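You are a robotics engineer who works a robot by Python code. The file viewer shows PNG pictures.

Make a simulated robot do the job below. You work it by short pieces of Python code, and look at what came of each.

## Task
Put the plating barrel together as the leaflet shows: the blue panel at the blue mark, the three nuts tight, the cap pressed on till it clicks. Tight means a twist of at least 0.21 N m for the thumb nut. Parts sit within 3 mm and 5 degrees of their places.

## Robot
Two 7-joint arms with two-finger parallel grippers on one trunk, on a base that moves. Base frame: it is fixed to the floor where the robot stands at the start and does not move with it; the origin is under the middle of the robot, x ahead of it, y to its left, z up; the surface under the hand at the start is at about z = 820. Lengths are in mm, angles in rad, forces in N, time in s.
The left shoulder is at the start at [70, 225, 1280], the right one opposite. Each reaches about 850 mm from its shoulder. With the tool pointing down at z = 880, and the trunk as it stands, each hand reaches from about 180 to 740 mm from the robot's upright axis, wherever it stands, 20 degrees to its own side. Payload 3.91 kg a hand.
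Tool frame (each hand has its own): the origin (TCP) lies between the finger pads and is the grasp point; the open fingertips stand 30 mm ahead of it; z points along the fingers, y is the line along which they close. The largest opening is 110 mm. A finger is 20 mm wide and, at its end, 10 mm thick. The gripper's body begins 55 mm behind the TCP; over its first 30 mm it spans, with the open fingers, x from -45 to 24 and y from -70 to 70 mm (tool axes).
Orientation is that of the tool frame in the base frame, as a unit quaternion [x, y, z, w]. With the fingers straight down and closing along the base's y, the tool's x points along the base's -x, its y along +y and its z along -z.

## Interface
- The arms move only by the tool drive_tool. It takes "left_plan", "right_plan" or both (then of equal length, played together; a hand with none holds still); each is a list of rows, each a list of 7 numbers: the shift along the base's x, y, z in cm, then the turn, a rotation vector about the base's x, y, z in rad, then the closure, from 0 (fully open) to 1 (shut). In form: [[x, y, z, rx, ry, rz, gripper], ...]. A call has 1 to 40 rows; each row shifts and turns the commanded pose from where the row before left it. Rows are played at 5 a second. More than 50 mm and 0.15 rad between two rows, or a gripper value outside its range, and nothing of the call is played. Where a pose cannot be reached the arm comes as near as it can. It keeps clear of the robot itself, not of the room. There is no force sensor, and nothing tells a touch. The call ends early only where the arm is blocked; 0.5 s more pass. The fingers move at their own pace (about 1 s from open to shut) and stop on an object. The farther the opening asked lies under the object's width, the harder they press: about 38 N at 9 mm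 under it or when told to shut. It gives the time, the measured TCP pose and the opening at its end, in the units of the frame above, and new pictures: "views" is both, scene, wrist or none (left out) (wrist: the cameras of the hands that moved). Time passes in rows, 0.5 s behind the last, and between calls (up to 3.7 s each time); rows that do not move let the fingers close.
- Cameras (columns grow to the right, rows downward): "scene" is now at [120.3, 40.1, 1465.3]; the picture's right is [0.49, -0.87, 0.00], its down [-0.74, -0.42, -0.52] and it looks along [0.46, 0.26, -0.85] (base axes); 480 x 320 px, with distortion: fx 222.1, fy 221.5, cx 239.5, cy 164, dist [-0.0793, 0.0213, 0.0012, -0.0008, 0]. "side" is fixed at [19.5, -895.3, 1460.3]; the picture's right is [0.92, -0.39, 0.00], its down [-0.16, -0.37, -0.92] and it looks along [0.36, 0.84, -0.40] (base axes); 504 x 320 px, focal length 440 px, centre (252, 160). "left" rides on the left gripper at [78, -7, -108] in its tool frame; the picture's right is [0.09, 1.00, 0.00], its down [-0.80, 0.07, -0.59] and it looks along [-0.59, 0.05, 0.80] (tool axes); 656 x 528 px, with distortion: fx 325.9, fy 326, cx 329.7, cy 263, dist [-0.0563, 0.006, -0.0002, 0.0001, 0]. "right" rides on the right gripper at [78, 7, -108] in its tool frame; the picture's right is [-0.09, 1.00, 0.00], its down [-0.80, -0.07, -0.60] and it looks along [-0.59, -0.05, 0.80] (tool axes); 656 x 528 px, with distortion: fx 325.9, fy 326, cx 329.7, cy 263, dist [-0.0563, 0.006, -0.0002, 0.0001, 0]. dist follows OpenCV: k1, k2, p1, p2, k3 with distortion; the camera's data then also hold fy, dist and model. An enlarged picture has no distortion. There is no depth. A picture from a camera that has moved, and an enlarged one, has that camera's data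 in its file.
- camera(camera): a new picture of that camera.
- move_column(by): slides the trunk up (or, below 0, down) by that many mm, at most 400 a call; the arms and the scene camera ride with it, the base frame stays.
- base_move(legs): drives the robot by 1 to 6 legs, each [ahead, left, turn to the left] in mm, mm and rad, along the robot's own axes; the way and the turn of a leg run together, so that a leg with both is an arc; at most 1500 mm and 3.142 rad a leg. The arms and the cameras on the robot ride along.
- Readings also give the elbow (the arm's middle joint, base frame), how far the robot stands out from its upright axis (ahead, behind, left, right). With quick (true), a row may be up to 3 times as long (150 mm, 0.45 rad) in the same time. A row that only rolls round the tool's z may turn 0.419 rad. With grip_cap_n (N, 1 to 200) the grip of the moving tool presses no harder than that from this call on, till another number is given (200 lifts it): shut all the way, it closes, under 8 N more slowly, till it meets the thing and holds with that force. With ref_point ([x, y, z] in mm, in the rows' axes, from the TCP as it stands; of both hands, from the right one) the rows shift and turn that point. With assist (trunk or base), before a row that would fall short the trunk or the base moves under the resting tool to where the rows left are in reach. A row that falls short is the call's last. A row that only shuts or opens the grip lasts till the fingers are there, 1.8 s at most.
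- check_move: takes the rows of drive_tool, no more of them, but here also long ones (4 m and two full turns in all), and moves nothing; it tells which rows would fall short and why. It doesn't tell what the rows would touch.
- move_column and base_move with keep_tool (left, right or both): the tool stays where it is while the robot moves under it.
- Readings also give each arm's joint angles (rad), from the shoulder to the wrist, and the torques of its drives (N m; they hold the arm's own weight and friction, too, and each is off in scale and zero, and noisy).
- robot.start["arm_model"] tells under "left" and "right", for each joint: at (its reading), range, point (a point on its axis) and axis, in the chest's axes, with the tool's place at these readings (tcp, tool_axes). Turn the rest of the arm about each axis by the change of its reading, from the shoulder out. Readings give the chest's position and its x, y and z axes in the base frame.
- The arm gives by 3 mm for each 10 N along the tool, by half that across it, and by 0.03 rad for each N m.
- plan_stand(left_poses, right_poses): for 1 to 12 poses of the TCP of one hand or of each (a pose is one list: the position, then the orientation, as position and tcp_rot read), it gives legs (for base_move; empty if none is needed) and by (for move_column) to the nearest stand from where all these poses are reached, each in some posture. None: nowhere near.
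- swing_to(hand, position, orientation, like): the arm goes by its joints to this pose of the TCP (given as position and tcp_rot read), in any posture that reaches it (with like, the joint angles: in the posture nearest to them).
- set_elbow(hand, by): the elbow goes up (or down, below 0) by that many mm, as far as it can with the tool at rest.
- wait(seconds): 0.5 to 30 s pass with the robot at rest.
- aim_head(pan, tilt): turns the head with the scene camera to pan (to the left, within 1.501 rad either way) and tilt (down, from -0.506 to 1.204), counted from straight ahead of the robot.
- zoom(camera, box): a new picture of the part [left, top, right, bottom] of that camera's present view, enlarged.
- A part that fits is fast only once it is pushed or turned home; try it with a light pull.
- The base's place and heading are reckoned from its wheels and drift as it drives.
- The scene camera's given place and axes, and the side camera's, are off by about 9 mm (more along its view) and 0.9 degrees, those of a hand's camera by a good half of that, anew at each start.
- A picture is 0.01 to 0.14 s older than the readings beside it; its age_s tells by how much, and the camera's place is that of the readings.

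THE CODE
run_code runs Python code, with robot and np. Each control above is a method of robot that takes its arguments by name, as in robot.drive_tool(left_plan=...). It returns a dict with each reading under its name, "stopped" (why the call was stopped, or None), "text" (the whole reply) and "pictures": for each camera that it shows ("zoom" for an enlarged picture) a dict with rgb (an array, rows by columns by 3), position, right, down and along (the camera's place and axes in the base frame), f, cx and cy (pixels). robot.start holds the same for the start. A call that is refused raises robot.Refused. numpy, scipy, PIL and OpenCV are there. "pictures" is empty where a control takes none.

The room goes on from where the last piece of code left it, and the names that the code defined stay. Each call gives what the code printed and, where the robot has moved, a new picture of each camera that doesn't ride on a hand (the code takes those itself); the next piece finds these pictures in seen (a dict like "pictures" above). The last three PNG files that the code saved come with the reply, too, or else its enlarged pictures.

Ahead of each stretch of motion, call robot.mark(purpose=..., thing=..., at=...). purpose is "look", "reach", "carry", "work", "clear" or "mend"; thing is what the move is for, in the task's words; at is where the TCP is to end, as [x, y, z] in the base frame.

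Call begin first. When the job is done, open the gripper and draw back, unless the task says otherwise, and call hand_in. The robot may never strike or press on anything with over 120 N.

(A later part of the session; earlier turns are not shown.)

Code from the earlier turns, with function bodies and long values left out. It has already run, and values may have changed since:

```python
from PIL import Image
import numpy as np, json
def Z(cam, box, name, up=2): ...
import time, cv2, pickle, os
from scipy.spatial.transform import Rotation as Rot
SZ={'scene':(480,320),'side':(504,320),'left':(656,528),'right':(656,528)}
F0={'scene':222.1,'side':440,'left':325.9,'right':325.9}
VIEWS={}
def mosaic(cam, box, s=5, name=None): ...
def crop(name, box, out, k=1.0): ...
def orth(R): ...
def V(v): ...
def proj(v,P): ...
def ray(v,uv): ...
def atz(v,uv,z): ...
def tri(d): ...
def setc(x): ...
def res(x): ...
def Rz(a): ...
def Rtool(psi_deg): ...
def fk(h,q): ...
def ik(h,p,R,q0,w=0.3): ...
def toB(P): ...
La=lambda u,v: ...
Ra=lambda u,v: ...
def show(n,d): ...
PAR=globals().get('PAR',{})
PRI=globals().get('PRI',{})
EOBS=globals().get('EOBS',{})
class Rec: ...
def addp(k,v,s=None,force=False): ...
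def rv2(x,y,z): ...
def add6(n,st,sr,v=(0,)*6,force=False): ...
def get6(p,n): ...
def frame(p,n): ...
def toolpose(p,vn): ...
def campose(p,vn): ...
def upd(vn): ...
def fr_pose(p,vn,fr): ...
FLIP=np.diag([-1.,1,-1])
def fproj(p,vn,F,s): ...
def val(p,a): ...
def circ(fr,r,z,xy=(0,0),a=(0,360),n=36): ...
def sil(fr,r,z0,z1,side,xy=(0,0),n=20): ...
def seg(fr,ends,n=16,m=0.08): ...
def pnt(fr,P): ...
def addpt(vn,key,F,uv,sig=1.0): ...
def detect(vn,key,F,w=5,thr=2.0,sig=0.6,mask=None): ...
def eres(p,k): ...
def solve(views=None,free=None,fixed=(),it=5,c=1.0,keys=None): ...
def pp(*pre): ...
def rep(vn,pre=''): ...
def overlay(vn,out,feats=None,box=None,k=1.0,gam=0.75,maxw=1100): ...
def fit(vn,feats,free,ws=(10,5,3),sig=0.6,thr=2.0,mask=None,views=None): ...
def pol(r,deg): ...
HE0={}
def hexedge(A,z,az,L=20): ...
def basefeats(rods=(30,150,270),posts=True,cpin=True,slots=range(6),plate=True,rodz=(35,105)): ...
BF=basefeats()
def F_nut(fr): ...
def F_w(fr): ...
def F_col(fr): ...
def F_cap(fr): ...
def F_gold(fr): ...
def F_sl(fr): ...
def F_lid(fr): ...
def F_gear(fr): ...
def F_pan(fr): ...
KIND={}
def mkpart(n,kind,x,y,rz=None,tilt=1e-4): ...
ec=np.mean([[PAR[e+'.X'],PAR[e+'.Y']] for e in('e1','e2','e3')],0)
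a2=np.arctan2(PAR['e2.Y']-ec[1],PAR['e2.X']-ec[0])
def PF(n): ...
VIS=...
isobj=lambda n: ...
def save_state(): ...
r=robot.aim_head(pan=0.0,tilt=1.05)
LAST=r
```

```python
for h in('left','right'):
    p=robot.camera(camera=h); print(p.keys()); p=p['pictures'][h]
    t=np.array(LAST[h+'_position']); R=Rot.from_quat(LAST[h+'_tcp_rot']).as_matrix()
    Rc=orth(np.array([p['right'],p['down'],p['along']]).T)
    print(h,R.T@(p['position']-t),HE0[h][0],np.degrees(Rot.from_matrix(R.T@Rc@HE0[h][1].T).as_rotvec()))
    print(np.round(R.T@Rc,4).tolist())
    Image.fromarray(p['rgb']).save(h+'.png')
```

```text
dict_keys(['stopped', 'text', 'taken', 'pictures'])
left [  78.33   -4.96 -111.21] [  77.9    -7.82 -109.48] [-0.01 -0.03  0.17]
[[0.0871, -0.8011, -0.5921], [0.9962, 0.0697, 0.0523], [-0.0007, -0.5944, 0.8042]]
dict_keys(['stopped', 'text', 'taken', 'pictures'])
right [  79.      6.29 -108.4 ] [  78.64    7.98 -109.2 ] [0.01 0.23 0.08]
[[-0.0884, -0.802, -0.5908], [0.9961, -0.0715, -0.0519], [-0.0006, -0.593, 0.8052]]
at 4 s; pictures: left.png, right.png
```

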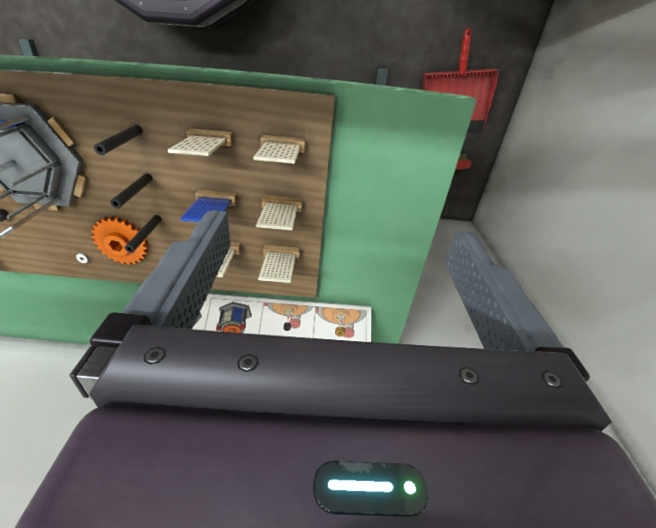

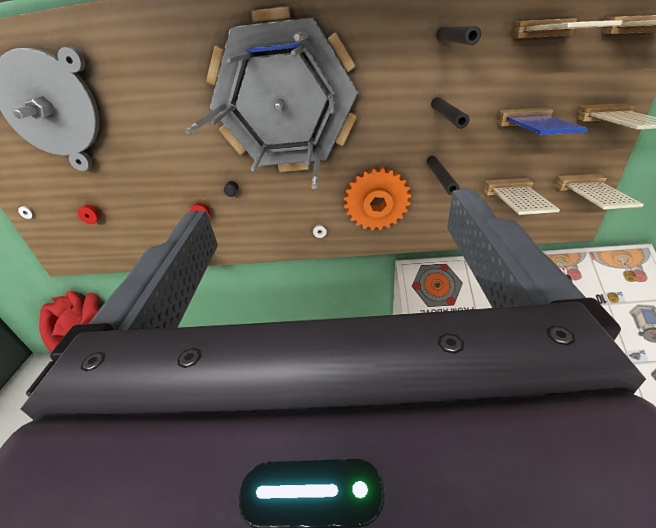

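```python
LIB2=r'''
KD={'left':(325.9,326,329.7,263,[-0.0563,0.006,-0.0002,0.0001,0]),'right':(325.9,326,329.7,263,[-0.0563,0.006,-0.0002,0.0001,0]),'scene':(222.1,221.5,239.5,164,[-0.0793,0.0213,0.0012,-0.0008,0]),'side':(440,440,252,160,[0,0,0,0,0])}
def toraw(cam,xy):
    fx,fy,cx,cy,d=KD[cam]; K=np.array([[fx,0,cx],[0,fy,cy],[0,0,1.]])
    return cv2.projectPoints(np.c_[xy,np.ones(len(xy))],np.zeros(3),np.zeros(3),K,np.array(d,float))[0][:,0]
def toolpose(p,vn):
    v=VIEWS[vn]; t,R=get6(p,v['pose']); t=v['tcp']+t; R=R@v['Rt']
    if v.get('pre'):
        a,b=get6(p,'drift'); o=np.array([0,230,800.]); return o+b@(t-o)+a,b@R
    return t,R
def newview(cam,name,pose=None):
    p=robot.camera(camera=cam)['pictures'][cam]
    v=dict(cam=cam,raw=p['rgb'],pos=np.array(p['position']),R=orth(np.array([p['right'],p['down'],p['along']]).T),f=1.,cx=0.,cy=0.,pose=pose or name,tiles=[])
    VIEWS[name]=v
    for k in [k for k in EOBS if k[0]==name]: del EOBS[k]
    if cam in('left','right'):
        v['read']=(np.array(LAST[cam+'_position']),Rot.from_quat(LAST[cam+'_tcp_rot']).as_matrix()); v['w']=LAST[cam+'_grip_width']
        v['Rt']=v['R']@HE0[cam][1].T; v['tcp']=v['pos']-v['Rt']@HE0[cam][0]
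        if 'CMD' in globals(): v['cmd']=CMD[cam].copy()
        add6(name,VS[0],VS[1],force=True)
    elif pose is None: add6(name,8,0.012,[PAR['S0.'+a] for a in['x','y','z','rx','ry','rz']],force=True)
    upd(name); return v
VS=(0.8,0.002)
def cover(name,feats,s=5,m=5,maxn=12):
    v=VIEWS[name]; cam=v['cam']; W,H=SZ[cam]; tw,th_=W/s,H/s
    f0,cx0,cy0=v['f'],v['cx'],v['cy']; v['f'],v['cx'],v['cy']=1.,0.,0.
    xy=np.concatenate([fproj(PAR,name,F,F['s']) for F in (feats.values() if isinstance(feats,dict) else feats)])
    v['f'],v['cx'],v['cy']=f0,cx0,cy0
    xy=xy[np.abs(xy).max(1)<1.4]; uv=toraw(cam,xy); uv=uv[(uv[:,0]>2)&(uv[:,0]<W-2)&(uv[:,1]>2)&(uv[:,1]<H-2)]
    if cam in('left','right'): uv=uv[uv[:,1]<335]
    boxes=[]
    l,t=np.maximum(uv.min(0)-m,0); r_,b=np.minimum(uv.max(0)+m,[W,H])
    nx=max(1,int(np.ceil((r_-l-tw*0.1)/(tw*0.9)))); ny=max(1,int(np.ceil((b-t-th_*0.1)/(th_*0.9))))
    xs=np.linspace(l,r_-tw,nx) if nx>1 else [min(max(0,(l+r_-tw)/2),W-tw)]
    ys=np.linspace(t,b-th_,ny) if ny>1 else [min(max(0,(t+b-th_)/2),H-th_)]
    for y in ys:
        for x in xs:
            c=((uv[:,0]>x-m/2)&(uv[:,0]<x+tw+m/2)&(uv[:,1]>y-m/2)&(uv[:,1]<y+th_+m/2)).sum()
            if c: boxes.append((c,[float(x),float(y),float(x+tw),float(y+th_)]))
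    for c,bx in sorted(boxes,key=lambda a:-a[0])[:maxn]: v['tiles'].append(robot.zoom(camera=cam,box=bx)['pictures']['zoom'])
    compose(name,s)
def compose(name,s):
    v=VIEWS[name]; cam=v['cam']; W,H=SZ[cam]; tiles=v['tiles']; f=F0[cam]*s
    x0=min(-p['cx']/p['f'] for p in tiles); x1=max((W-1-p['cx'])/p['f'] for p in tiles)
    y0=min(-p['cy']/p['f'] for p in tiles); y1=max((H-1-p['cy'])/p['f'] for p in tiles)
    cx=-x0*f; cy=-y0*f; w=int((x1-x0)*f)+1; h=int((y1-y0)*f)+1
    acc=np.zeros((h,w,3),np.float32); wt=np.zeros((h,w),np.float32)
    yy,xx=np.mgrid[0:H,0:W]; w0=(np.minimum(np.minimum(xx,W-1-xx),np.minimum(yy,H-1-yy))+0.01).astype(np.float32)
    for p in tiles:
        k=f/p['f']; M=np.array([[k,0,cx-k*p['cx']],[0,k,cy-k*p['cy']]])
        a=cv2.warpAffine(p['rgb'].astype(np.float32),M,(w,h),flags=cv2.INTER_CUBIC,borderMode=cv2.BORDER_REPLICATE); ww=cv2.warpAffine(w0,M,(w,h))
        acc+=np.maximum(a,1)*ww[...,None]; wt+=ww
    v['rgb']=np.clip(acc/np.maximum(wt,1e-6)[...,None]+0.5,0,255).astype(np.uint8)
    for k in [k for k in EOBS if k[0]==name]: del EOBS[k]
    v['f'],v['cx'],v['cy']=f,cx,cy
def PFs(*ns):
    F={}
    for n in ns: F.update(PF(n))
    return F
def coarse(vn,feats,rng=40):
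    # 2D shift that best lays the predicted edges on the picture's edges
    v=VIEWS[vn]; g=cv2.GaussianBlur(v['rgb'].astype(np.float32),(0,0),1.5)
    gx=cv2.Sobel(g,cv2.CV_32F,1,0)/8; gy=cv2.Sobel(g,cv2.CV_32F,0,1)/8
    U=[];N=[]
    for F in feats.values():
        uv=fproj(PAR,vn,F,F['s']); t=fproj(PAR,vn,F,F['s']+F['ds'])-uv; t/=np.linalg.norm(t,axis=1,keepdims=True)+1e-12; U.append(uv); N.append(np.c_[-t[:,1],t[:,0]])
    U=np.concatenate(U).round().astype(int); N=np.concatenate(N); h,w=g.shape[:2]; S=np.zeros((2*rng+1,)*2)
    for u,n in zip(U,N):
        if rng<u[0]<w-rng-1 and rng<u[1]<h-rng-1:
            sl=(slice(u[1]-rng,u[1]+rng+1),slice(u[0]-rng,u[0]+rng+1)); S+=np.minimum(np.linalg.norm(gx[sl]*n[0]+gy[sl]*n[1],axis=-1),8)
    i=np.unravel_index(S.argmax(),S.shape); return np.array([i[1]-rng,i[0]-rng],float)
def pull(vn,groups,free,rng=40):
    ks=[]
    for j,feats in enumerate(groups):
        d=coarse(vn,feats,rng)
        for k,F in feats.items():
            uv=fproj(PAR,vn,F,F['s']); t=fproj(PAR,vn,F,F['s']+F['ds'])-uv; t/=np.linalg.norm(t,axis=1,keepdims=True)+1e-12
            EOBS[(vn,'tmp'+k)]=dict(F=F,s=F['s'],n=np.c_[-t[:,1],t[:,0]],uv=uv+d,sig=3*np.sqrt(len(uv)/8)); ks.append((vn,'tmp'+k))
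    solve([vn],free,it=3,c=10,keys=lambda k:k[1].startswith('tmp'))
    for k in ks: EOBS.pop(k,None)
def isv(*ns): return lambda n:n.split('.')[0] in ns
'''
open('lib2.py','w').write(LIB2); exec(LIB2)
add6('drift',(10,10,0.3),(0.001,0.001,0.02))
for n in('L0','R0'): VIEWS[n]['pre']=True; add6(n,*VS,force=True)
BF={k:F for k,F in basefeats().items() if not k.startswith('rodt')}
v=newview('right','R1'); print(v['pos'],v['tcp'],v['read'][0]); cover('R1',{**BF,**PFs('lid','nutB','wA','wB','cap','gear','s1','s2','P3','P4','P5','P6','P1','P2')},4,maxn=14)
v=newview('left','L1'); print(v['pos'],v['tcp'],v['read'][0]); cover('L1',{**BF,**PFs('wA','gear','s1','s2','s3','P1','P2','P3','P4','P6')},5,maxn=14)
print(coarse('R1',BF),coarse('L1',BF),coarse('L1',PFs('P1','P2','P4','P6')))
```

```text
[ 351.4  331.7 1254.7] [ 430.02  332.81 1145.2 ] [ 430.6  334.7 1146.3]
[ 198.8  707.9 1296.1] [ 275.15  724.2  1186.46] [ 275.8  721.6 1184.7]
[-17.   4.] [-10.   0.] [-7.  5.]
at 4 s; pictures: 108_zoom.png, 109_zoom.png, 110_zoom.png
```

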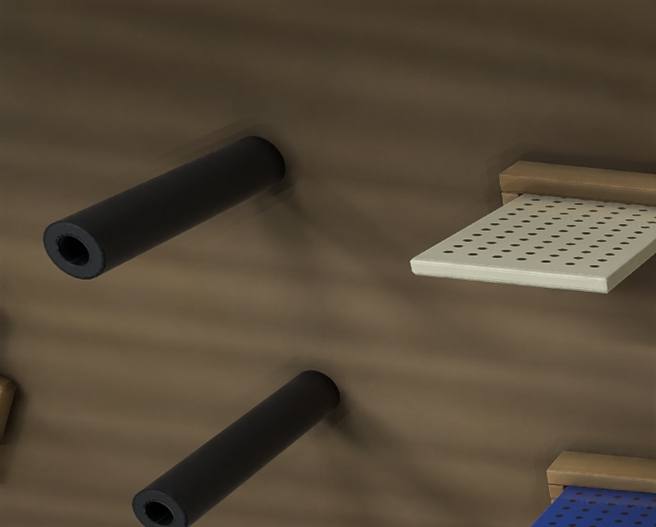

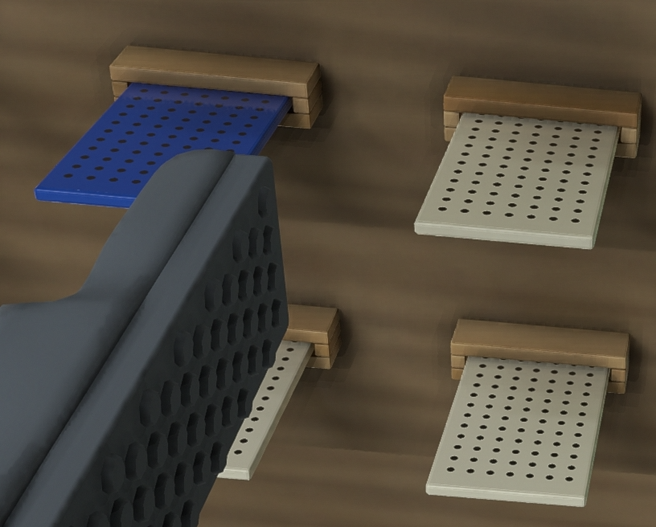

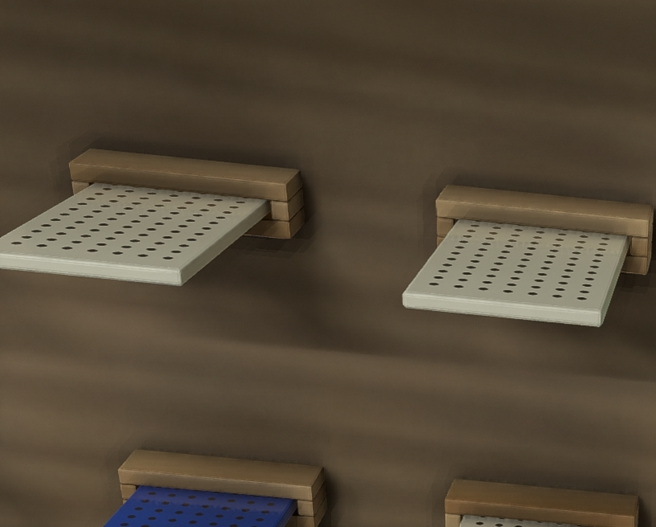

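```python
ti=np.radians(36.42)
Rb=np.array([[0,1,0],[-np.cos(ti),0,-np.sin(ti)],[-np.sin(ti),0,np.cos(ti)]]).T
for h,sg in(('left',-1),('right',1)):
    t_old,R_old=HE0[h]; dt,dR=get6(PAR,'HE'+h)
    HE0[h]=(np.array([78.0,sg*6.8,-108.3]),Rz(np.radians(5*sg))@Rb)
    print(np.round(HE0[h][1],4).tolist())
    nt=t_old+dt-HE0[h][0]; nr=Rot.from_matrix(dR@R_old@HE0[h][1].T).as_rotvec()
    for a,x in zip(['x','y','z','rx','ry','rz'],np.r_[nt,nr]): PAR['HE'+h+'.'+a]=x
def settcp(v):
    cam=v['cam']; Rt=v['R']@HE0[cam][1].T; t=v['pos']-Rt@HE0[cam][0]
    v['camread']=(t,Rt); v['tcp']=(t+v['read'][0])/2; v['Rt']=orth(Rt+v['read'][1])
for n,h in(('L0','left'),('R0','right')): VIEWS[n]['read']=(np.array(robot.start[h+'_position']),Rot.from_quat(robot.start[h+'_tcp_rot']).as_matrix())
for n in('L0','R0','L1','R1'): settcp(VIEWS[n]); print(n,VIEWS[n]['camread'][0]-VIEWS[n]['read'][0],np.degrees(Rot.from_matrix(VIEWS[n]['camread'][1]@VIEWS[n]['read'][1].T).as_rotvec()))
LIB2=LIB2.replace("v['Rt']=v['R']@HE0[cam][1].T; v['tcp']=v['pos']-v['Rt']@HE0[cam][0]","settcp(v)"); exec(LIB2)
solve(['L0','R0'],isv('L0','R0'),it=3,c=20)
FR1={**BF,**PFs('lid','nutB','wA','wB','gear','s1','s2','P3','P4','P5','P6','P1','P2')}
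FL1={**BF,**PFs('wA','gear','s1','s2','s3','P1','P2','P3','P4','P6')}
pull('R1',[BF,PFs('lid'),PFs('gear','wA'),PFs('s1','s2')],isv('R1')); fit('R1',FR1,isv('R1'),ws=(6,3))
pull('L1',[BF,PFs('gear','wA'),PFs('s1','s2','s3'),PFs('P1','P2','P4','P6')],isv('L1')); fit('L1',FL1,isv('L1'),ws=(6,3))
# cap: refit by hand-picked start
for a in 'xy': pass
solve(it=4,c=0.8)
for vn,F in(('R1',FR1),('L1',FL1)):
    for k,f in F.items(): detect(vn,k,f,3)
solve(it=3,c=0.8)
pp('B','drift','HEleft','HEright','L0','R0','L1','R1','bump','fw')
print({k:round(float(v),2) for k,v in PAR.items() if '.' not in k})
for n in KIND: print(n,[round(float(PAR['o'+n+'.'+a]),2) for a in 'xy'],np.degrees([PAR['o'+n+'.r'+a] for a in 'xyz']))
overlay('R1','a.png',maxw=1500);
```

```text
[[0.0872, -0.8016, -0.5914], [0.9962, 0.0701, 0.0517], [0.0, -0.5937, 0.8047]]
[[-0.0872, -0.8016, -0.5914], [0.9962, -0.0701, -0.0517], [0.0, -0.5937, 0.8047]]
L0 [ 0.11 -0.73  1.21] [ 0.03 -0.02  0.16]
R0 [-0.29  1.28  1.14] [ 0.05 -0.18  0.01]
L1 [-0.46  1.88  2.97] [ 0.05 -0.04 -0.  ]
R1 [-1.02 -0.66  0.04] [ 0.03  0.05 -0.07]
B x=425.73(1.16) y=280.42(0.84) z=830.40(1.48) rx=0.04d(0.08) ry=-0.07d(0.13) rz=6.55d(0.09)
drift x=1.12(0.95) y=-2.02(1.17) z=-0.02(0.29) rx=0.00d(0.05) ry=-0.01d(0.05) rz=-0.12d(0.10)
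HEleft x=6.91(0.75) y=-5.65(0.40) z=-0.94(1.09) rx=0.55d(0.10) ry=0.46d(0.15) rz=-0.19d(0.09)
HEright x=-4.63(0.67) y=-0.03(0.35) z=4.12(1.05) rx=-0.03d(0.10) ry=-0.01d(0.15) rz=0.03d(0.08)
L0 x=0.01(0.66) y=0.27(0.67) z=-0.09(0.50) rx=-0.03d(0.08) ry=0.04d(0.08) rz=-0.04d(0.09)
R0 x=-0.00(0.66) y=-0.28(0.67) z=-0.05(0.61) rx=0.04d(0.08) ry=-0.08d(0.08) rz=0.05d(0.09)
L1 x=-0.07(0.66) y=-0.41(0.67) z=-0.02(0.61) rx=0.03d(0.08) ry=-0.01d(0.08) rz=0.02d(0.09)
R1 x=0.08(0.65) y=0.45(0.66) z=0.08(0.50) rx=-0.04d(0.08) ry=0.08d(0.08) rz=-0.06d(0.09)
bump =1.08(0.42)
fw =9.75(0.10)
{'bump': 1.08, 'fw': 9.75, 'nutH': 14.9, 'wH': 4.89, 'earH': 15.91, 'sH': 90.96, 'rodR': 69.69, 'rodH': 127.56, 'rod_r': 2.98, 'rodt_r': 2.96, 'postR': 56.17, 'postH': 99.27, 'post_r': 2.56, 'cpinH': 54.26, 'cpin_r': 3.95, 'inA': 44.7, 'inH': 28.17, 'wallI': 50.56, 'wallO': 54.04, 'wallH': 27.82, 'plA': 75.22, 'plH': 11.02, 'nut_r': 13.69, 'nut_h': 3.3, 'w_r': 10.0, 'w_h': 3.48, 'col_r': 11.0, 'col_h': 5.23, 'colH': 11.9, 'cap_r': 8.7, 'capt_r': 5.78, 'capH': 17.41, 'g_r': 8.87, 'gh_r': 11.73, 'gt_r': 7.95, 'gH': 47.94, 's_r': 6.89, 's_h': 3.54, 'lid_r': 59.78, 'lidH': 15.39, 'ear_r': 12.45, 'ear_h': 3.63, 'earR': 69.76, 'stub_r': 4.97, 'stubH': 58.6, 'hub_r': 20.02, 'hubH': 19.99, 'pan_w': 23.72, 'pan_t': 1.83, 'panH': 89.24}
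nutA [134.6, -141.4] [ 0. -0.  0.]
nutB [121.49, -306.59] [ 0. -0. -0.]
nutC [-26.0, -396.23] [ 0. -0.  0.]
wA [183.53, 24.04] [ 0. -0.  0.]
wB [111.87, -411.12] [-0. -0.  0.]
wC [173.85, 256.64] [-0. -0.  0.]
collar [212.49, -222.27] [ 0. -0. -0.]
cap [101.82, -90.85] [-0.  0. -0.]
gold [204.96, -158.95] [0. 0. 0.]
s1 [-50.18, 180.6] [-0.  0.  0.]
s2 [20.03, 180.6] [-0.  0.  0.]
s3 [90.25, 180.6] [-0. -0. -0.]
gear [138.06, 108.3] [ 0.  0. -0.]
lid [-24.8, -284.23] [  0.     0.   -23.54]
P1 [-53.5, 286.68] [ 0.44 -0.21 -0.13]
P2 [-53.98, 385.68] [-0.15  0.07 -0.1 ]
P3 [40.02, 285.9] [-0.13 -2.18 -0.05]
P4 [37.34, 387.15] [ 0.58 -0.51 -0.1 ]
P5 [129.8, 285.35] [-0.59 -1.84 -0.35]
P6 [130.34, 386.25] [-0.29 -2.22 -0.1 ]
at 4 s; pictures: a.png
```

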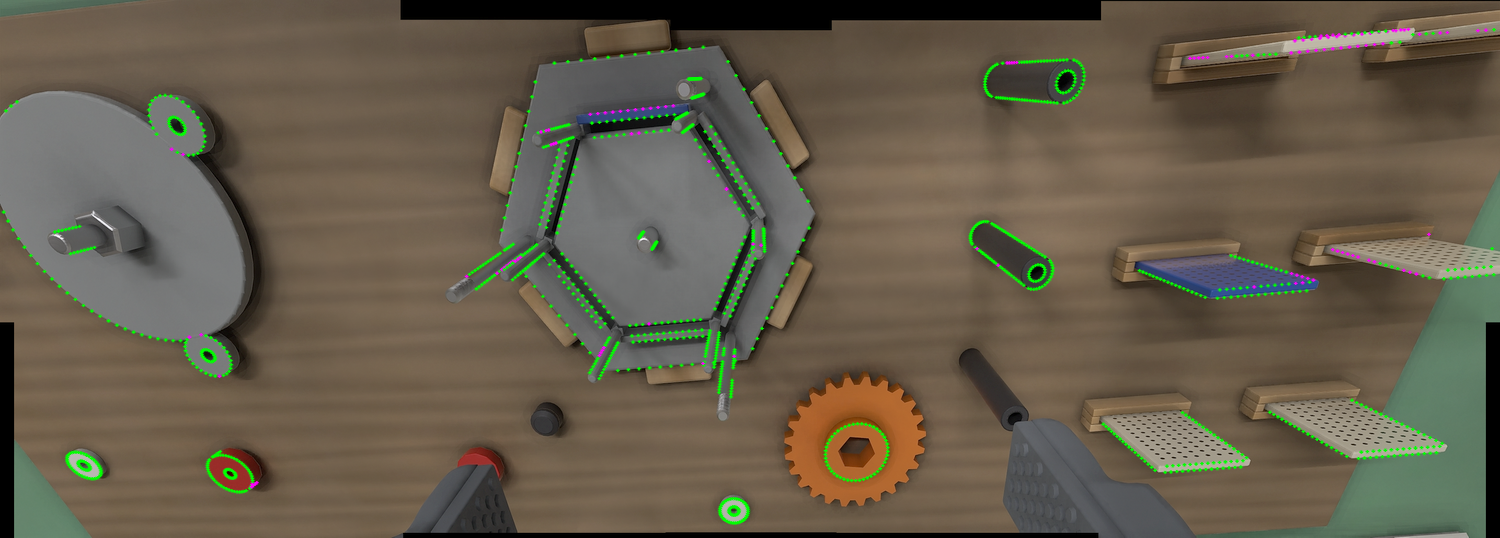

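```python
LIB3=r'''
def Bpose(): return frame(PAR,'B')
def B2W(P): t,R=Bpose(); return t+np.asarray(P,float)@R.T
def W2B(P): t,R=Bpose(); return (np.asarray(P,float)-t)@R
# hand state in the barrel frame: x,y,z of TCP, psi (deg), tilt x,y (deg), opening (mm)
def Rst(s): return rv2(np.radians(s[4]),np.radians(s[5]),0)@Rtool(s[3])
def st_from(t,R,psi0):
    Rb=Bpose()[1].T@R; M=Rb@FLIP; z=M[:,2]
    ax=np.cross([0,0,1],z); ax=ax/max(np.linalg.norm(ax),1e-12)*np.arccos(np.clip(z[2],-1,1))
    Y=rv2(*ax).T@M; ps=np.degrees(np.arctan2(Y[1,0],Y[0,0])); ps+=360*np.round((psi0-ps)/360)
    return np.r_[W2B(t),ps,np.degrees(ax[:2])]
def seen_st(vn): 
    v=VIEWS[vn]; return st_from(*toolpose(PAR,vn),v['cmd'][3] if 'cmd' in v else CMD[v['cam']][3])
def read_st(h): return st_from(np.array(LAST[h+'_position']),Rot.from_quat(LAST[h+'_tcp_rot']).as_matrix(),CMD[h][3])
def anchor(vn):
    h=VIEWS[vn]['cam']; s=seen_st(vn); print('seen',s,'seen-cmd',s-CMD[h][:6],'seen-read',s-read_st(h)); CMD[h][:6]=s
def W(x=None,y=None,z=None,psi=None,w=None,tx=None,ty=None,v=45,r=0):
    return dict(s=[x,y,z,psi,tx,ty,w],v=v,r=r)
def plan(h,wps,acc=16,wmax=8.2):
    P=[CMD[h].copy()]
    for w in wps: P.append(np.array([P[-1][i] if a is None else a for i,a in enumerate(w['s'])],float))
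    Kk=np.array([1,1,1,45/wmax,45/wmax,45/wmax,0.3])
    ln=lambda d:np.linalg.norm(d*Kk,axis=-1)
    pts=[P[0]]; vm=[wps[0]['v']]; cur=P[0]
    for i,w in enumerate(wps):
        A,Bq=P[i],P[i+1]; L=ln(Bq-A)
        if L<1e-6: continue
        r=w['r'] if i+1<len(wps) else 0
        if r>0:
            L2=ln(P[i+2]-Bq); r1=min(r,ln(Bq-cur)); r2=min(r,L2*(0.5 if (i+2<len(wps) and wps[i+1]['r']>0) else 1))
            a=Bq+(A-Bq)*r1/L; b=Bq+(P[i+2]-Bq)*r2/L2
        else: a=Bq
        n=max(1,int(ln(a-cur)/0.5))
        if ln(a-cur)>1e-6:
            for u in np.linspace(0,1,n+1)[1:]: pts.append(cur+(a-cur)*u); vm.append(w['v'])
        cur=a
        if r>0:
            n=max(4,int((r1+r2)/0.5)); vv=max(4,np.sqrt(acc*1.5*min(r1,r2)))
            for u in np.linspace(0,1,n+1)[1:]:
                pts.append((1-u)**2*a+2*u*(1-u)*Bq+u*u*b); vm.append(min(w['v']*(1-u)+wps[i+1]['v']*u, vv+60*abs(u-0.5)))
            cur=b
        elif i+1<len(wps):
            d1=(Bq-A)*Kk; d2=(P[i+2]-Bq)*Kk; cs=d1@d2/np.linalg.norm(d1)/(np.linalg.norm(d2)+1e-9)
            if cs<0.95: vm[-1]=min(vm[-1],1.0)
    pts=np.array(pts); vm=np.array(vm,float); d=np.diff(pts,axis=0); ds=ln(d)+1e-9
    lim=np.maximum(np.linalg.norm(d[:,:3],axis=1)/np.minimum(vm[1:],47),np.linalg.norm(d[:,3:6],axis=1)/wmax)
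    lim=np.maximum(lim,np.abs(d[:,6])/22)
    v=np.r_[0,ds/np.maximum(lim,1e-9)]; v[1:-1]=np.minimum(v[1:-1],v[2:]); v[0]=v[-1]=0.5
    for i in range(1,len(v)): v[i]=min(v[i],np.sqrt(v[i-1]**2+2*acc*ds[i-1]))
    for i in range(len(v)-2,-1,-1): v[i]=min(v[i],np.sqrt(v[i+1]**2+2*acc*ds[i]))
    T=np.r_[0,np.cumsum(np.maximum(2*ds/(v[1:]+v[:-1]),lim))]; n=max(1,int(np.ceil(T[-1])))
    tt=np.linspace(0,T[-1],n+1); return np.stack([np.interp(tt,T,pts[:,i]) for i in range(7)],1)
def rows(S):
    Rw=Bpose()[1]; out=[]
    for a,b in zip(S[:-1],S[1:]):
        rv=Rw@Rot.from_matrix(Rst(b)@Rst(a).T).as_rotvec()
        out.append([float(x) for x in np.r_[Rw@(b[:3]-a[:3])/10,rv,np.clip(1-b[6]/110,0,1)]])
    return out
def hold(h,w,n=1):
    s=CMD[h].copy(); s[6]=w; return np.array([CMD[h]]+[s]*n)
def status(h):
    print(h,'t',LAST['clock'],'read',read_st(h),'read-cmd',read_st(h)-CMD[h][:6],'w',LAST[h+'_grip_width'],'\n   q',LAST[h+'_joint angles'],'tq',LAST[h+'_joint torques'],'stopped',LAST['stopped'])
def play(plans,quiet=False,**kw):
    global LAST
    n=max(len(S) for S in plans.values())
    plans={h:np.vstack([S]+[S[-1:]]*(n-len(S))) for h,S in plans.items()}
    nc=int(np.ceil((n-1)/40)); cuts=np.linspace(0,n-1,nc+1).round().astype(int)
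    for a,b in zip(cuts[:-1],cuts[1:]):
        LAST=robot.drive_tool(**{h+'_plan':rows(S[a:b+1]) for h,S in plans.items()},**kw)
        for h,S in plans.items(): CMD[h]=S[b].copy()
        LOG.append((LAST['clock'],{h:CMD[h].copy() for h in plans},{k:v for k,v in LAST.items() if k!='pictures'}))
        if LAST['stopped']: print('STOPPED',LAST['text']); 
        if LAST['stopped']: raise RuntimeError('stopped')
    if not quiet:
        for h in plans: status(h)
def go(h,*wps,**kw): play({h:plan(h,list(wps))},**kw)
def chk(h,S):
    r=robot.check_move(**{h+'_plan':rows(S)[:40]}); print(len(S)-1,'rows;',r['text'][:700])
def mark(purpose,thing,P): robot.mark(purpose=purpose,thing=thing,at=[round(float(a),1) for a in B2W(P[:3])])
def oxy(n): return np.array([PAR['o'+n+'.x'],PAR['o'+n+'.y']])
def blank(): Image.new('RGB',(8,8)).save('z.png')
'''
open('lib3.py','w').write(LIB3); exec(LIB3)
LOG=[]
CMD={'left':np.r_[0,0,0,0,0,0,110.],'right':np.r_[0,0,0,0,0,0,110.]}
anchor('L1'); anchor('R1')
gx,gy=oxy('gold')
S=plan('right',[W(gx,gy,150,-95,46,0,0,r=50),W(z=95,v=25)]); print(S); chk('right',S)
```

```text
seen [-98.39 456.16 355.65   0.23  -0.21   0.16] seen-cmd [-98.39 456.16 355.65   0.23  -0.21   0.16] seen-read [-0.23  0.57  1.46  0.02  0.05 -0.04]
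seen [ 11.    53.7  315.96   0.23  -0.15   0.18] seen-cmd [ 11.    53.7  315.96   0.23  -0.15   0.18] seen-read [-0.42  0.18  0.1  -0.1  -0.01  0.1 ]
[[  11.     53.7   315.96    0.23   -0.15    0.18  110.  ]
 [  13.56   50.9   313.77   -1.03   -0.15    0.18  109.16]
 [  20.91   42.84  307.48   -4.64   -0.15    0.17  106.73]
 [  33.07   29.5   297.07  -10.61   -0.14    0.16  102.72]
 [  49.09   11.94  283.37  -18.47   -0.12    0.14   97.43]
 [  65.45   -5.99  269.37  -26.5    -0.11    0.13   92.03]
 [  81.8   -23.92  255.38  -34.53   -0.1     0.11   86.64]
 [  98.16  -41.85  241.39  -42.56   -0.08    0.1    81.24]
 [ 114.51  -59.78  227.39  -50.59   -0.07    0.08   75.85]
 [ 130.87  -77.71  213.4   -58.62   -0.06    0.07   70.45]
 [ 147.22  -95.64  199.41  -66.65   -0.05    0.05   65.05]
 [ 163.58 -113.58  185.41  -74.68   -0.03    0.04   59.66]
 [ 179.93 -131.51  171.42  -82.71   -0.02    0.02   54.26]
 [ 195.67 -148.76  155.32  -90.44   -0.01    0.01   49.07]
 [ 203.61 -157.47  126.2   -94.34   -0.      0.     46.45]
 [ 204.95 -158.93  103.16  -94.99   -0.      0.     46.01]
 [ 204.96 -158.95   95.    -95.      0.      0.     46.  ]]
16 rows; every row is in reach
at 4 s; pictures: scene, side
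```

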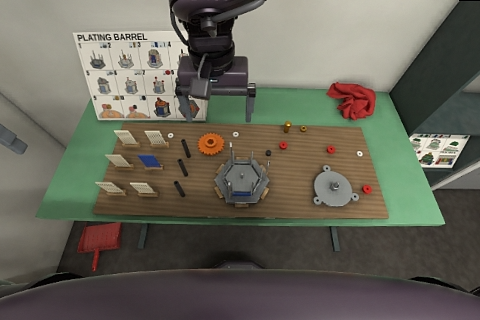

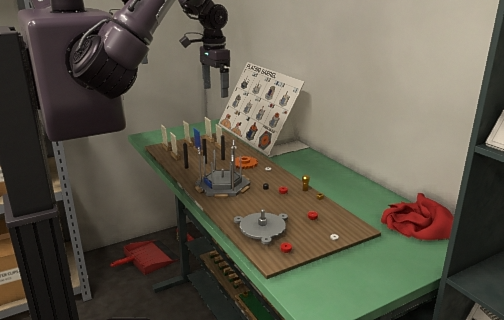

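```python
mark('reach','gold contact pin',[gx,gy,58])
play({'right':S})
v=newview('right','R2'); F=PFs('gold','collar','nutA','cap'); cover('R2',F,4)
print([coarse('R2',PFs(n),60) for n in('gold','collar','nutA','cap')])
overlay('R2','a.png',F); Image.fromarray(v['raw']).save('b.png')
```

```text
right t 8.2 read [ 203.27 -158.     96.64  -94.77   -0.19    0.09] read-cmd [-1.69  0.95  1.64  0.23 -0.19  0.09] w 46.4 
   q [1.655, 0.169, -2.246, 0.859, -1.087, 0.476, -2.272] tq [20.07, 0.59, 3.87, -1.88, 0.0, 0.09, 0.01] stopped None
[array([-7., -4.]), array([-5., -1.]), array([-10.,  -2.]), array([  4., -29.])]
at 8 s; pictures: scene, side, a.png, b.png
```

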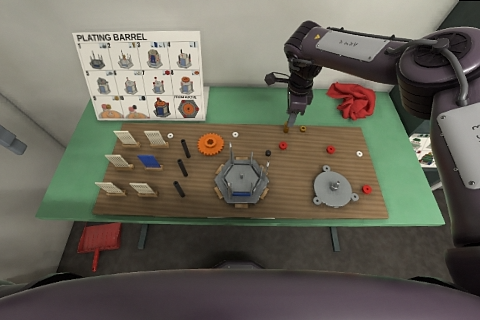

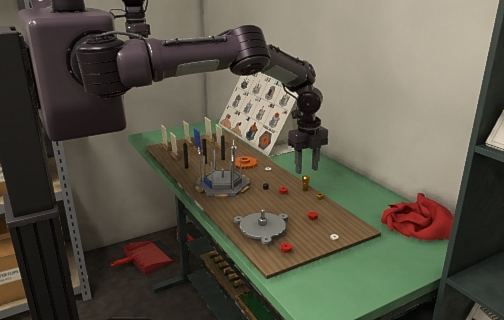

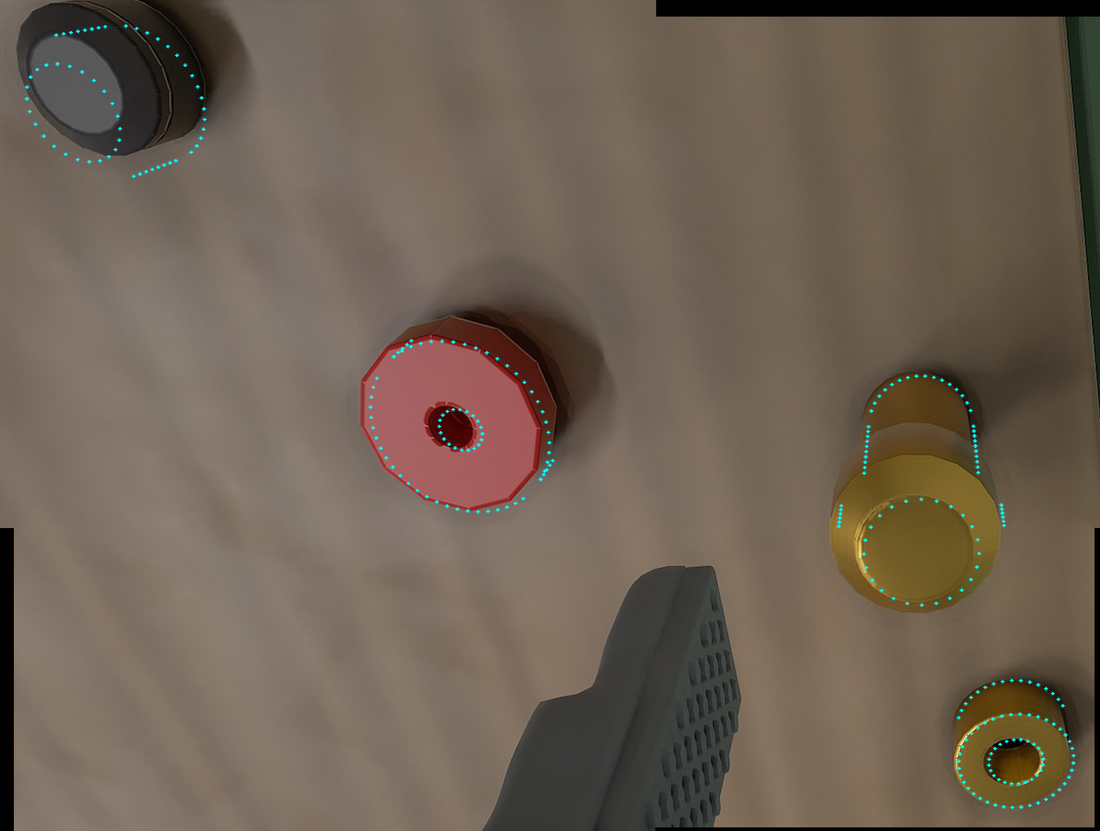

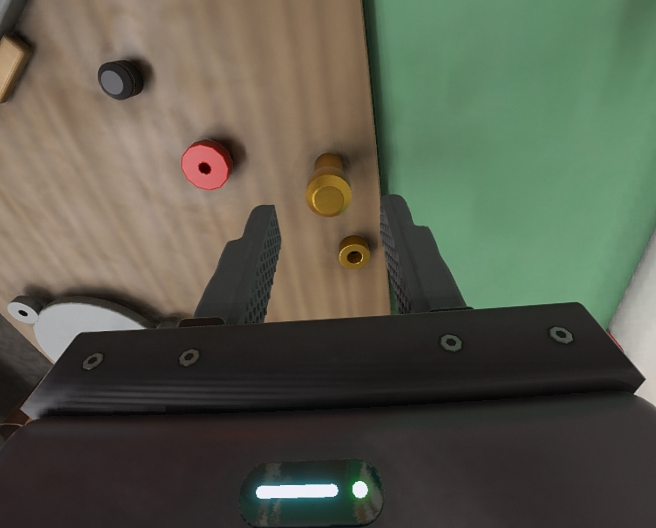

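```python
def F_fing(w):
    F={}
    for sy in(-1,1):
        F[f'fi{sy}']=seg('T',lambda p,sy=sy:((p['fw'],sy*(w/2+p['bump']),30),(-p['fw'],sy*(w/2+p['bump']),30)),n=12,m=0.12)
        F[f'ff{sy}']=seg('T',lambda p,sy=sy:((p['fw'],sy*(w/2+p['bump']+1),30),(p['fw'],sy*(w/2+p['bump']+3.2),30)),n=5,m=0)
    return F
def drop(pre,views=None):
    for k in [k for k in EOBS if k[1].startswith(pre) and (views is None or k[0] in views)]: del EOBS[k]
F=PFs('gold','collar','nutA')
pull('R2',[PFs(n) for n in('gold','collar','nutA')],isv('R2')); fit('R2',F,isv('R2'),ws=(6,4))
drop('cap_'); pull('R2',[PFs('cap')],isv('ocap'),60); fit('R2',PFs('cap'),isv('ocap'),ws=(6,4))
for vn in('R0','R1','S0','D0','L0'):
    for k,f in PFs('cap').items(): detect(vn,k,f,3)
for vn in('R0','L0','R2'):
    for k,f in F_fing(VIEWS[vn]['w']).items(): detect(vn,k,f,8,sig=1.0)
solve(it=3,c=1.0)
for k,f in PFs('gold','collar','nutA','cap').items(): detect('R2',k,f,3)
solve(it=2,c=0.8)
pp('B','HEright','R2','bump','fw','ocap','ogold','cap_r','capH','capt_r'); rep('R2'); anchor('R2'); blank()
```

```text
B x=425.75(0.56) y=280.80(0.55) z=830.18(0.68) rx=0.02d(0.06) ry=-0.05d(0.07) rz=6.53d(0.06)
HEright x=-5.32(0.25) y=-0.03(0.24) z=5.19(0.27) rx=-0.02d(0.08) ry=0.01d(0.09) rz=0.01d(0.04)
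R2 x=0.54(0.64) y=-0.05(0.59) z=-0.67(0.55) rx=-0.00d(0.09) ry=-0.03d(0.09) rz=-0.02d(0.06)
bump =0.52(0.10)
fw =9.71(0.06)
ocap x=104.71(0.14) y=-88.91(0.12) z=-0.00(0.01) rx=-0.00d(0.01) ry=0.00d(0.01) rz=-0.00d(0.06)
ogold x=204.72(0.27) y=-158.72(0.21) z=-0.00(0.01) rx=0.00d(0.01) ry=0.00d(0.01) rz=-0.00d(0.06)
cap_r =8.93(0.02)
capH =16.56(0.09)
capt_r =5.79(0.03)
R2 fi-1:12/0.1/0.1 ff-1:5/0.1/0.1 gold_t:23/0.0/0.2 gold_sl:5/-0.2/0.2 gold_sr:5/0.2/0.2 gold_hl:6/-0.2/1.2 gold_hr:6/0.1/1.0 gold_b:16/-0.1/0.2 collar_o:40/0.3/0.4 collar_h:24/-0.4/0.4 collar_b:16/-0.0/0.1 nutA_o:24/0.3/0.7 nutA_o2:24/-0.1/0.8 nutA_h:20/-0.4/0.4 nutA_sl:5/-1.5/1.5 nutA_sr:5/1.2/1.2 cap_t:22/0.3/0.5 cap_sr:8/0.1/0.2 cap_b:13/-0.0/0.1
seen [ 204.81 -159.42   96.08  -94.84   -0.16   -0.03] seen-cmd [-0.15 -0.47  1.08  0.16 -0.16 -0.03] seen-read [ 1.56 -1.12 -0.8  -0.09  0.01 -0.1 ]
at 8 s; pictures: z.png
```

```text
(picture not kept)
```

```python
def cat(*Ss):
    out=[Ss[0]]
    for S in Ss[1:]: out.append(S[1:])
    return np.vstack(out)
def withgrip(S,w,pause=1):
    s=S[-1].copy(); s2=s.copy(); s2[6]=w; return np.vstack([S]+[s]*pause+[s2])
gx,gy=oxy('gold')
S=withgrip(plan('right',[W(gx,gy,58,tx=0,ty=0,v=20)]),0)
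play({'right':S},grip_cap_n=25)
v=newview('right','R3'); F=PFs('gold','nutA','cap'); cover('R3',F,4)
print([coarse('R3',PFs(n),60) for n in('gold','nutA','cap')])
overlay('R3','a.png',F,maxw=900);
```

```text
right t 10.9 read [ 202.14 -158.09   58.38  -94.75    0.19   -0.38] read-cmd [-2.58  0.63  0.38  0.09  0.19 -0.38] w 23.2 
   q [1.571, 0.14, -2.265, 0.787, -1.026, 0.466, -2.272] tq [20.65, 0.62, 3.4, -1.96, 0.0, 0.04, 0.02] stopped None
[array([-17.,   2.]), array([-16.,   0.]), array([-16.,  -2.])]
at 11 s; pictures: scene, side, a.png
```

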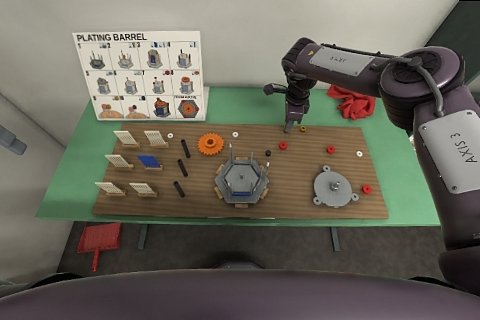

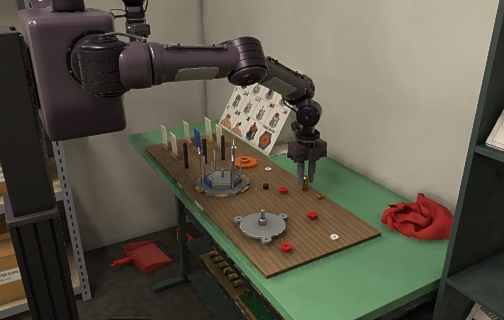

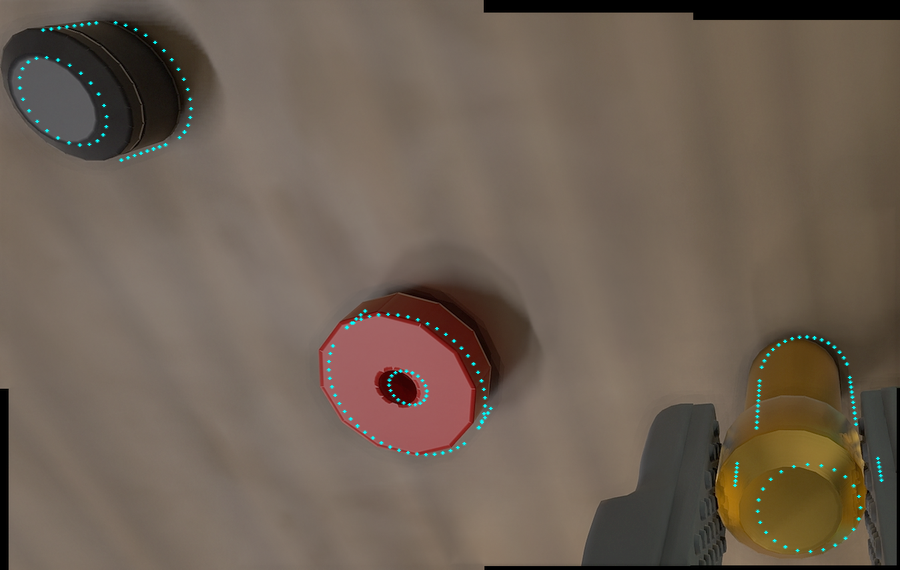

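```python
LIB4=r'''
VS=(1.2,0.002)
def HF(h): return {'held_'+k:F for k,F in KIND[HELD[h]]('T:'+HN[h]).items()}
HELD=globals().get('HELD',{}); HN=globals().get('HN',{})
def grasped(h,n,vn,tilt=0.02,ws=(10,5,3),sel=None,rng=30,yaw=False):
    # the part still stands on the board: fit it there, then put it into the tool's frame
    g='g'+n; add6(g,(3,3,0.1),(tilt,tilt,0.02 if yaw else 1e-4),[PAR['o'+n+'.'+a] for a in['x','y','z','rx','ry','rz']],force=True)
    drop(n+'_',[vn]); F={'gr_'+k:f for k,f in KIND[n]('B:'+g).items() if sel is None or sel(k)}
    if rng: pull(vn,[F],isv(g),rng)
    fit(vn,F,isv(g),ws=ws); pp(g); rep(vn,'gr_')
    t,R=toolpose(PAR,vn); a,b=fr_pose(PAR,vn,'B:'+g); return sethand(h,n,FLIP@R.T@(a-t),FLIP@R.T@b)
def sethand(h,n,a,b,st=(1,1,0.3),sr=(0.01,0.01,0.004)):
    z=b[:,2]; ax=np.cross([0,0,1],z); Y=rv2(*ax).T@b
    HELD[h]=n; HN[h]='h'+n; add6(HN[h],st,sr,[*a,ax[0],ax[1],np.arctan2(Y[1,0],Y[0,0])],force=True); pp(HN[h])
def held_in_B(h,s):
    a,b=frame(PAR,HN[h]); R=Rst(s)@FLIP; return s[:3]+R@a,R@b
def aim(h,xy,z,psi,level=True,pz=0):
    # hand state that puts the held part's axis point (height pz) at xy and its foot at z, upright
    s=np.r_[0,0,0,psi,0,0.]
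    if level:
        for _ in range(3):
            _,b=held_in_B(h,s); s[4:6]+=np.degrees(np.cross(b[:,2],[0,0,1])[:2])
    a,b=held_in_B(h,s); s[:2]=np.array(xy)-(a+b[:,2]*pz)[:2]; s[2]=z-a[2]; return s
def WS(s,w=None,v=45,r=0,dz=0): return W(s[0],s[1],s[2]+dz,s[3],w,s[4],s[5],v=v,r=r)
def forget(keep):
    for n,v in VIEWS.items():
        if n not in keep: v.pop('rgb',None); v['tiles']=[]
'''
open('lib4.py','w').write(LIB4); exec(LIB4)
add6('R3',*VS,force=True)
F=PFs('nutA','cap'); pull('R3',[PFs('nutA'),PFs('cap')],isv('R3')); fit('R3',F,isv('R3'),ws=(6,4))
print(seen_st('R3'),CMD['right'])
grasped('right','gold','R3',sel=lambda k:k in('t','b','sl','sr'))
overlay('R3','a.png',maxw=900)
s=aim('right',(0,0),62,-95,level=False); print(s)
S=plan('right',[W(z=205,r=60),W(s[0],s[1],205,r=50),WS(s,v=25)]); print(S[:,:4].round(0).tolist()); chk('right',S)
```

```text
[ 203.79 -158.7    57.9   -94.64    0.22   -0.16] [ 204.72 -158.72   58.    -94.84    0.      0.      0.  ]
ggold x=204.27(0.03) y=-158.59(0.06) z=0.08(0.09) rx=0.14d(0.08) ry=-0.77d(0.06) rz=-0.00d(0.01)
R3 gr_t:22/-0.3/0.3 gr_sl:7/-0.6/0.7 gr_sr:6/0.6/0.6 gr_b:16/0.0/0.2
hgold x=0.08(0.00) y=0.32(0.00) z=-57.82(0.00) rx=0.61d(0.00) ry=-0.04d(0.00) rz=94.64d(0.00)
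[ -0.31   0.11 119.82 -95.     0.     0.  ]
[[205.0, -159.0, 58.0, -95.0], [205.0, -159.0, 66.0, -95.0], [205.0, -159.0, 88.0, -95.0], [205.0, -159.0, 126.0, -95.0], [202.0, -157.0, 168.0, -95.0], [183.0, -142.0, 199.0, -95.0], [150.0, -116.0, 205.0, -95.0], [116.0, -90.0, 205.0, -95.0], [82.0, -63.0, 205.0, -95.0], [48.0, -37.0, 205.0, -95.0], [16.0, -13.0, 199.0, -95.0], [2.0, -1.0, 174.0, -95.0], [-0.0, 0.0, 149.0, -95.0], [-0.0, 0.0, 128.0, -95.0], [-0.0, 0.0, 120.0, -95.0]]
14 rows; every row is in reach
at 11 s; pictures: scene, side, a.png
```

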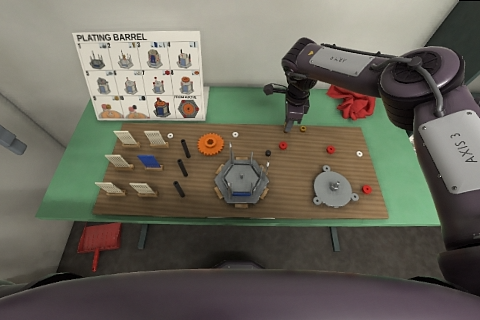

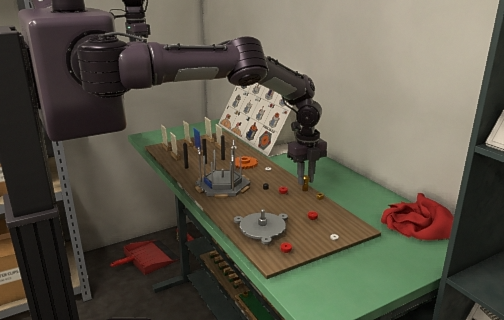

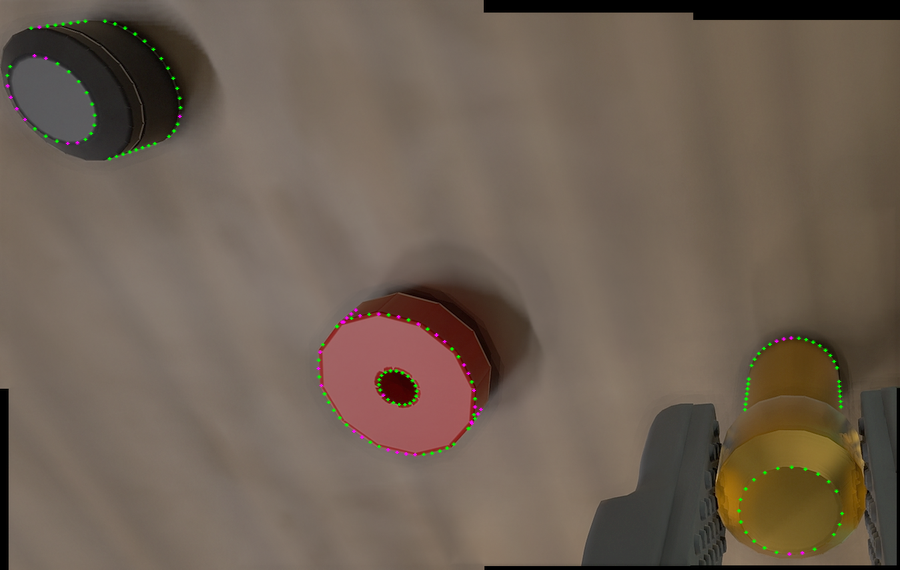

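```python
mark('carry','gold contact pin onto the centre pin',[0,0,86])
play({'right':S})
def visible(vn,F,lim=330):
    # mask: drop points that the gripper hides
    return None
v=newview('right','R4'); FB={k:f for k,f in BF.items() if not k.startswith('pl')}; cover('R4',{**FB,**HF('right')},4,maxn=9)
print(coarse('R4',FB))
overlay('R4','a.png',{**FB,**HF('right')},maxw=1300);
```

```text
right t 14.0 read [ -2.22   1.21 119.72 -95.31  -0.07   0.3 ] read-cmd [-1.91  1.09 -0.1  -0.31 -0.07  0.3 ] w 23.2 
   q [1.777, 0.173, -2.026, 1.712, -1.126, 0.143, -1.52] tq [14.71, 0.79, 6.64, -0.35, -0.14, 0.18, 0.02] stopped None
[ 0. -3.]
at 14 s; pictures: scene, side, a.png
```

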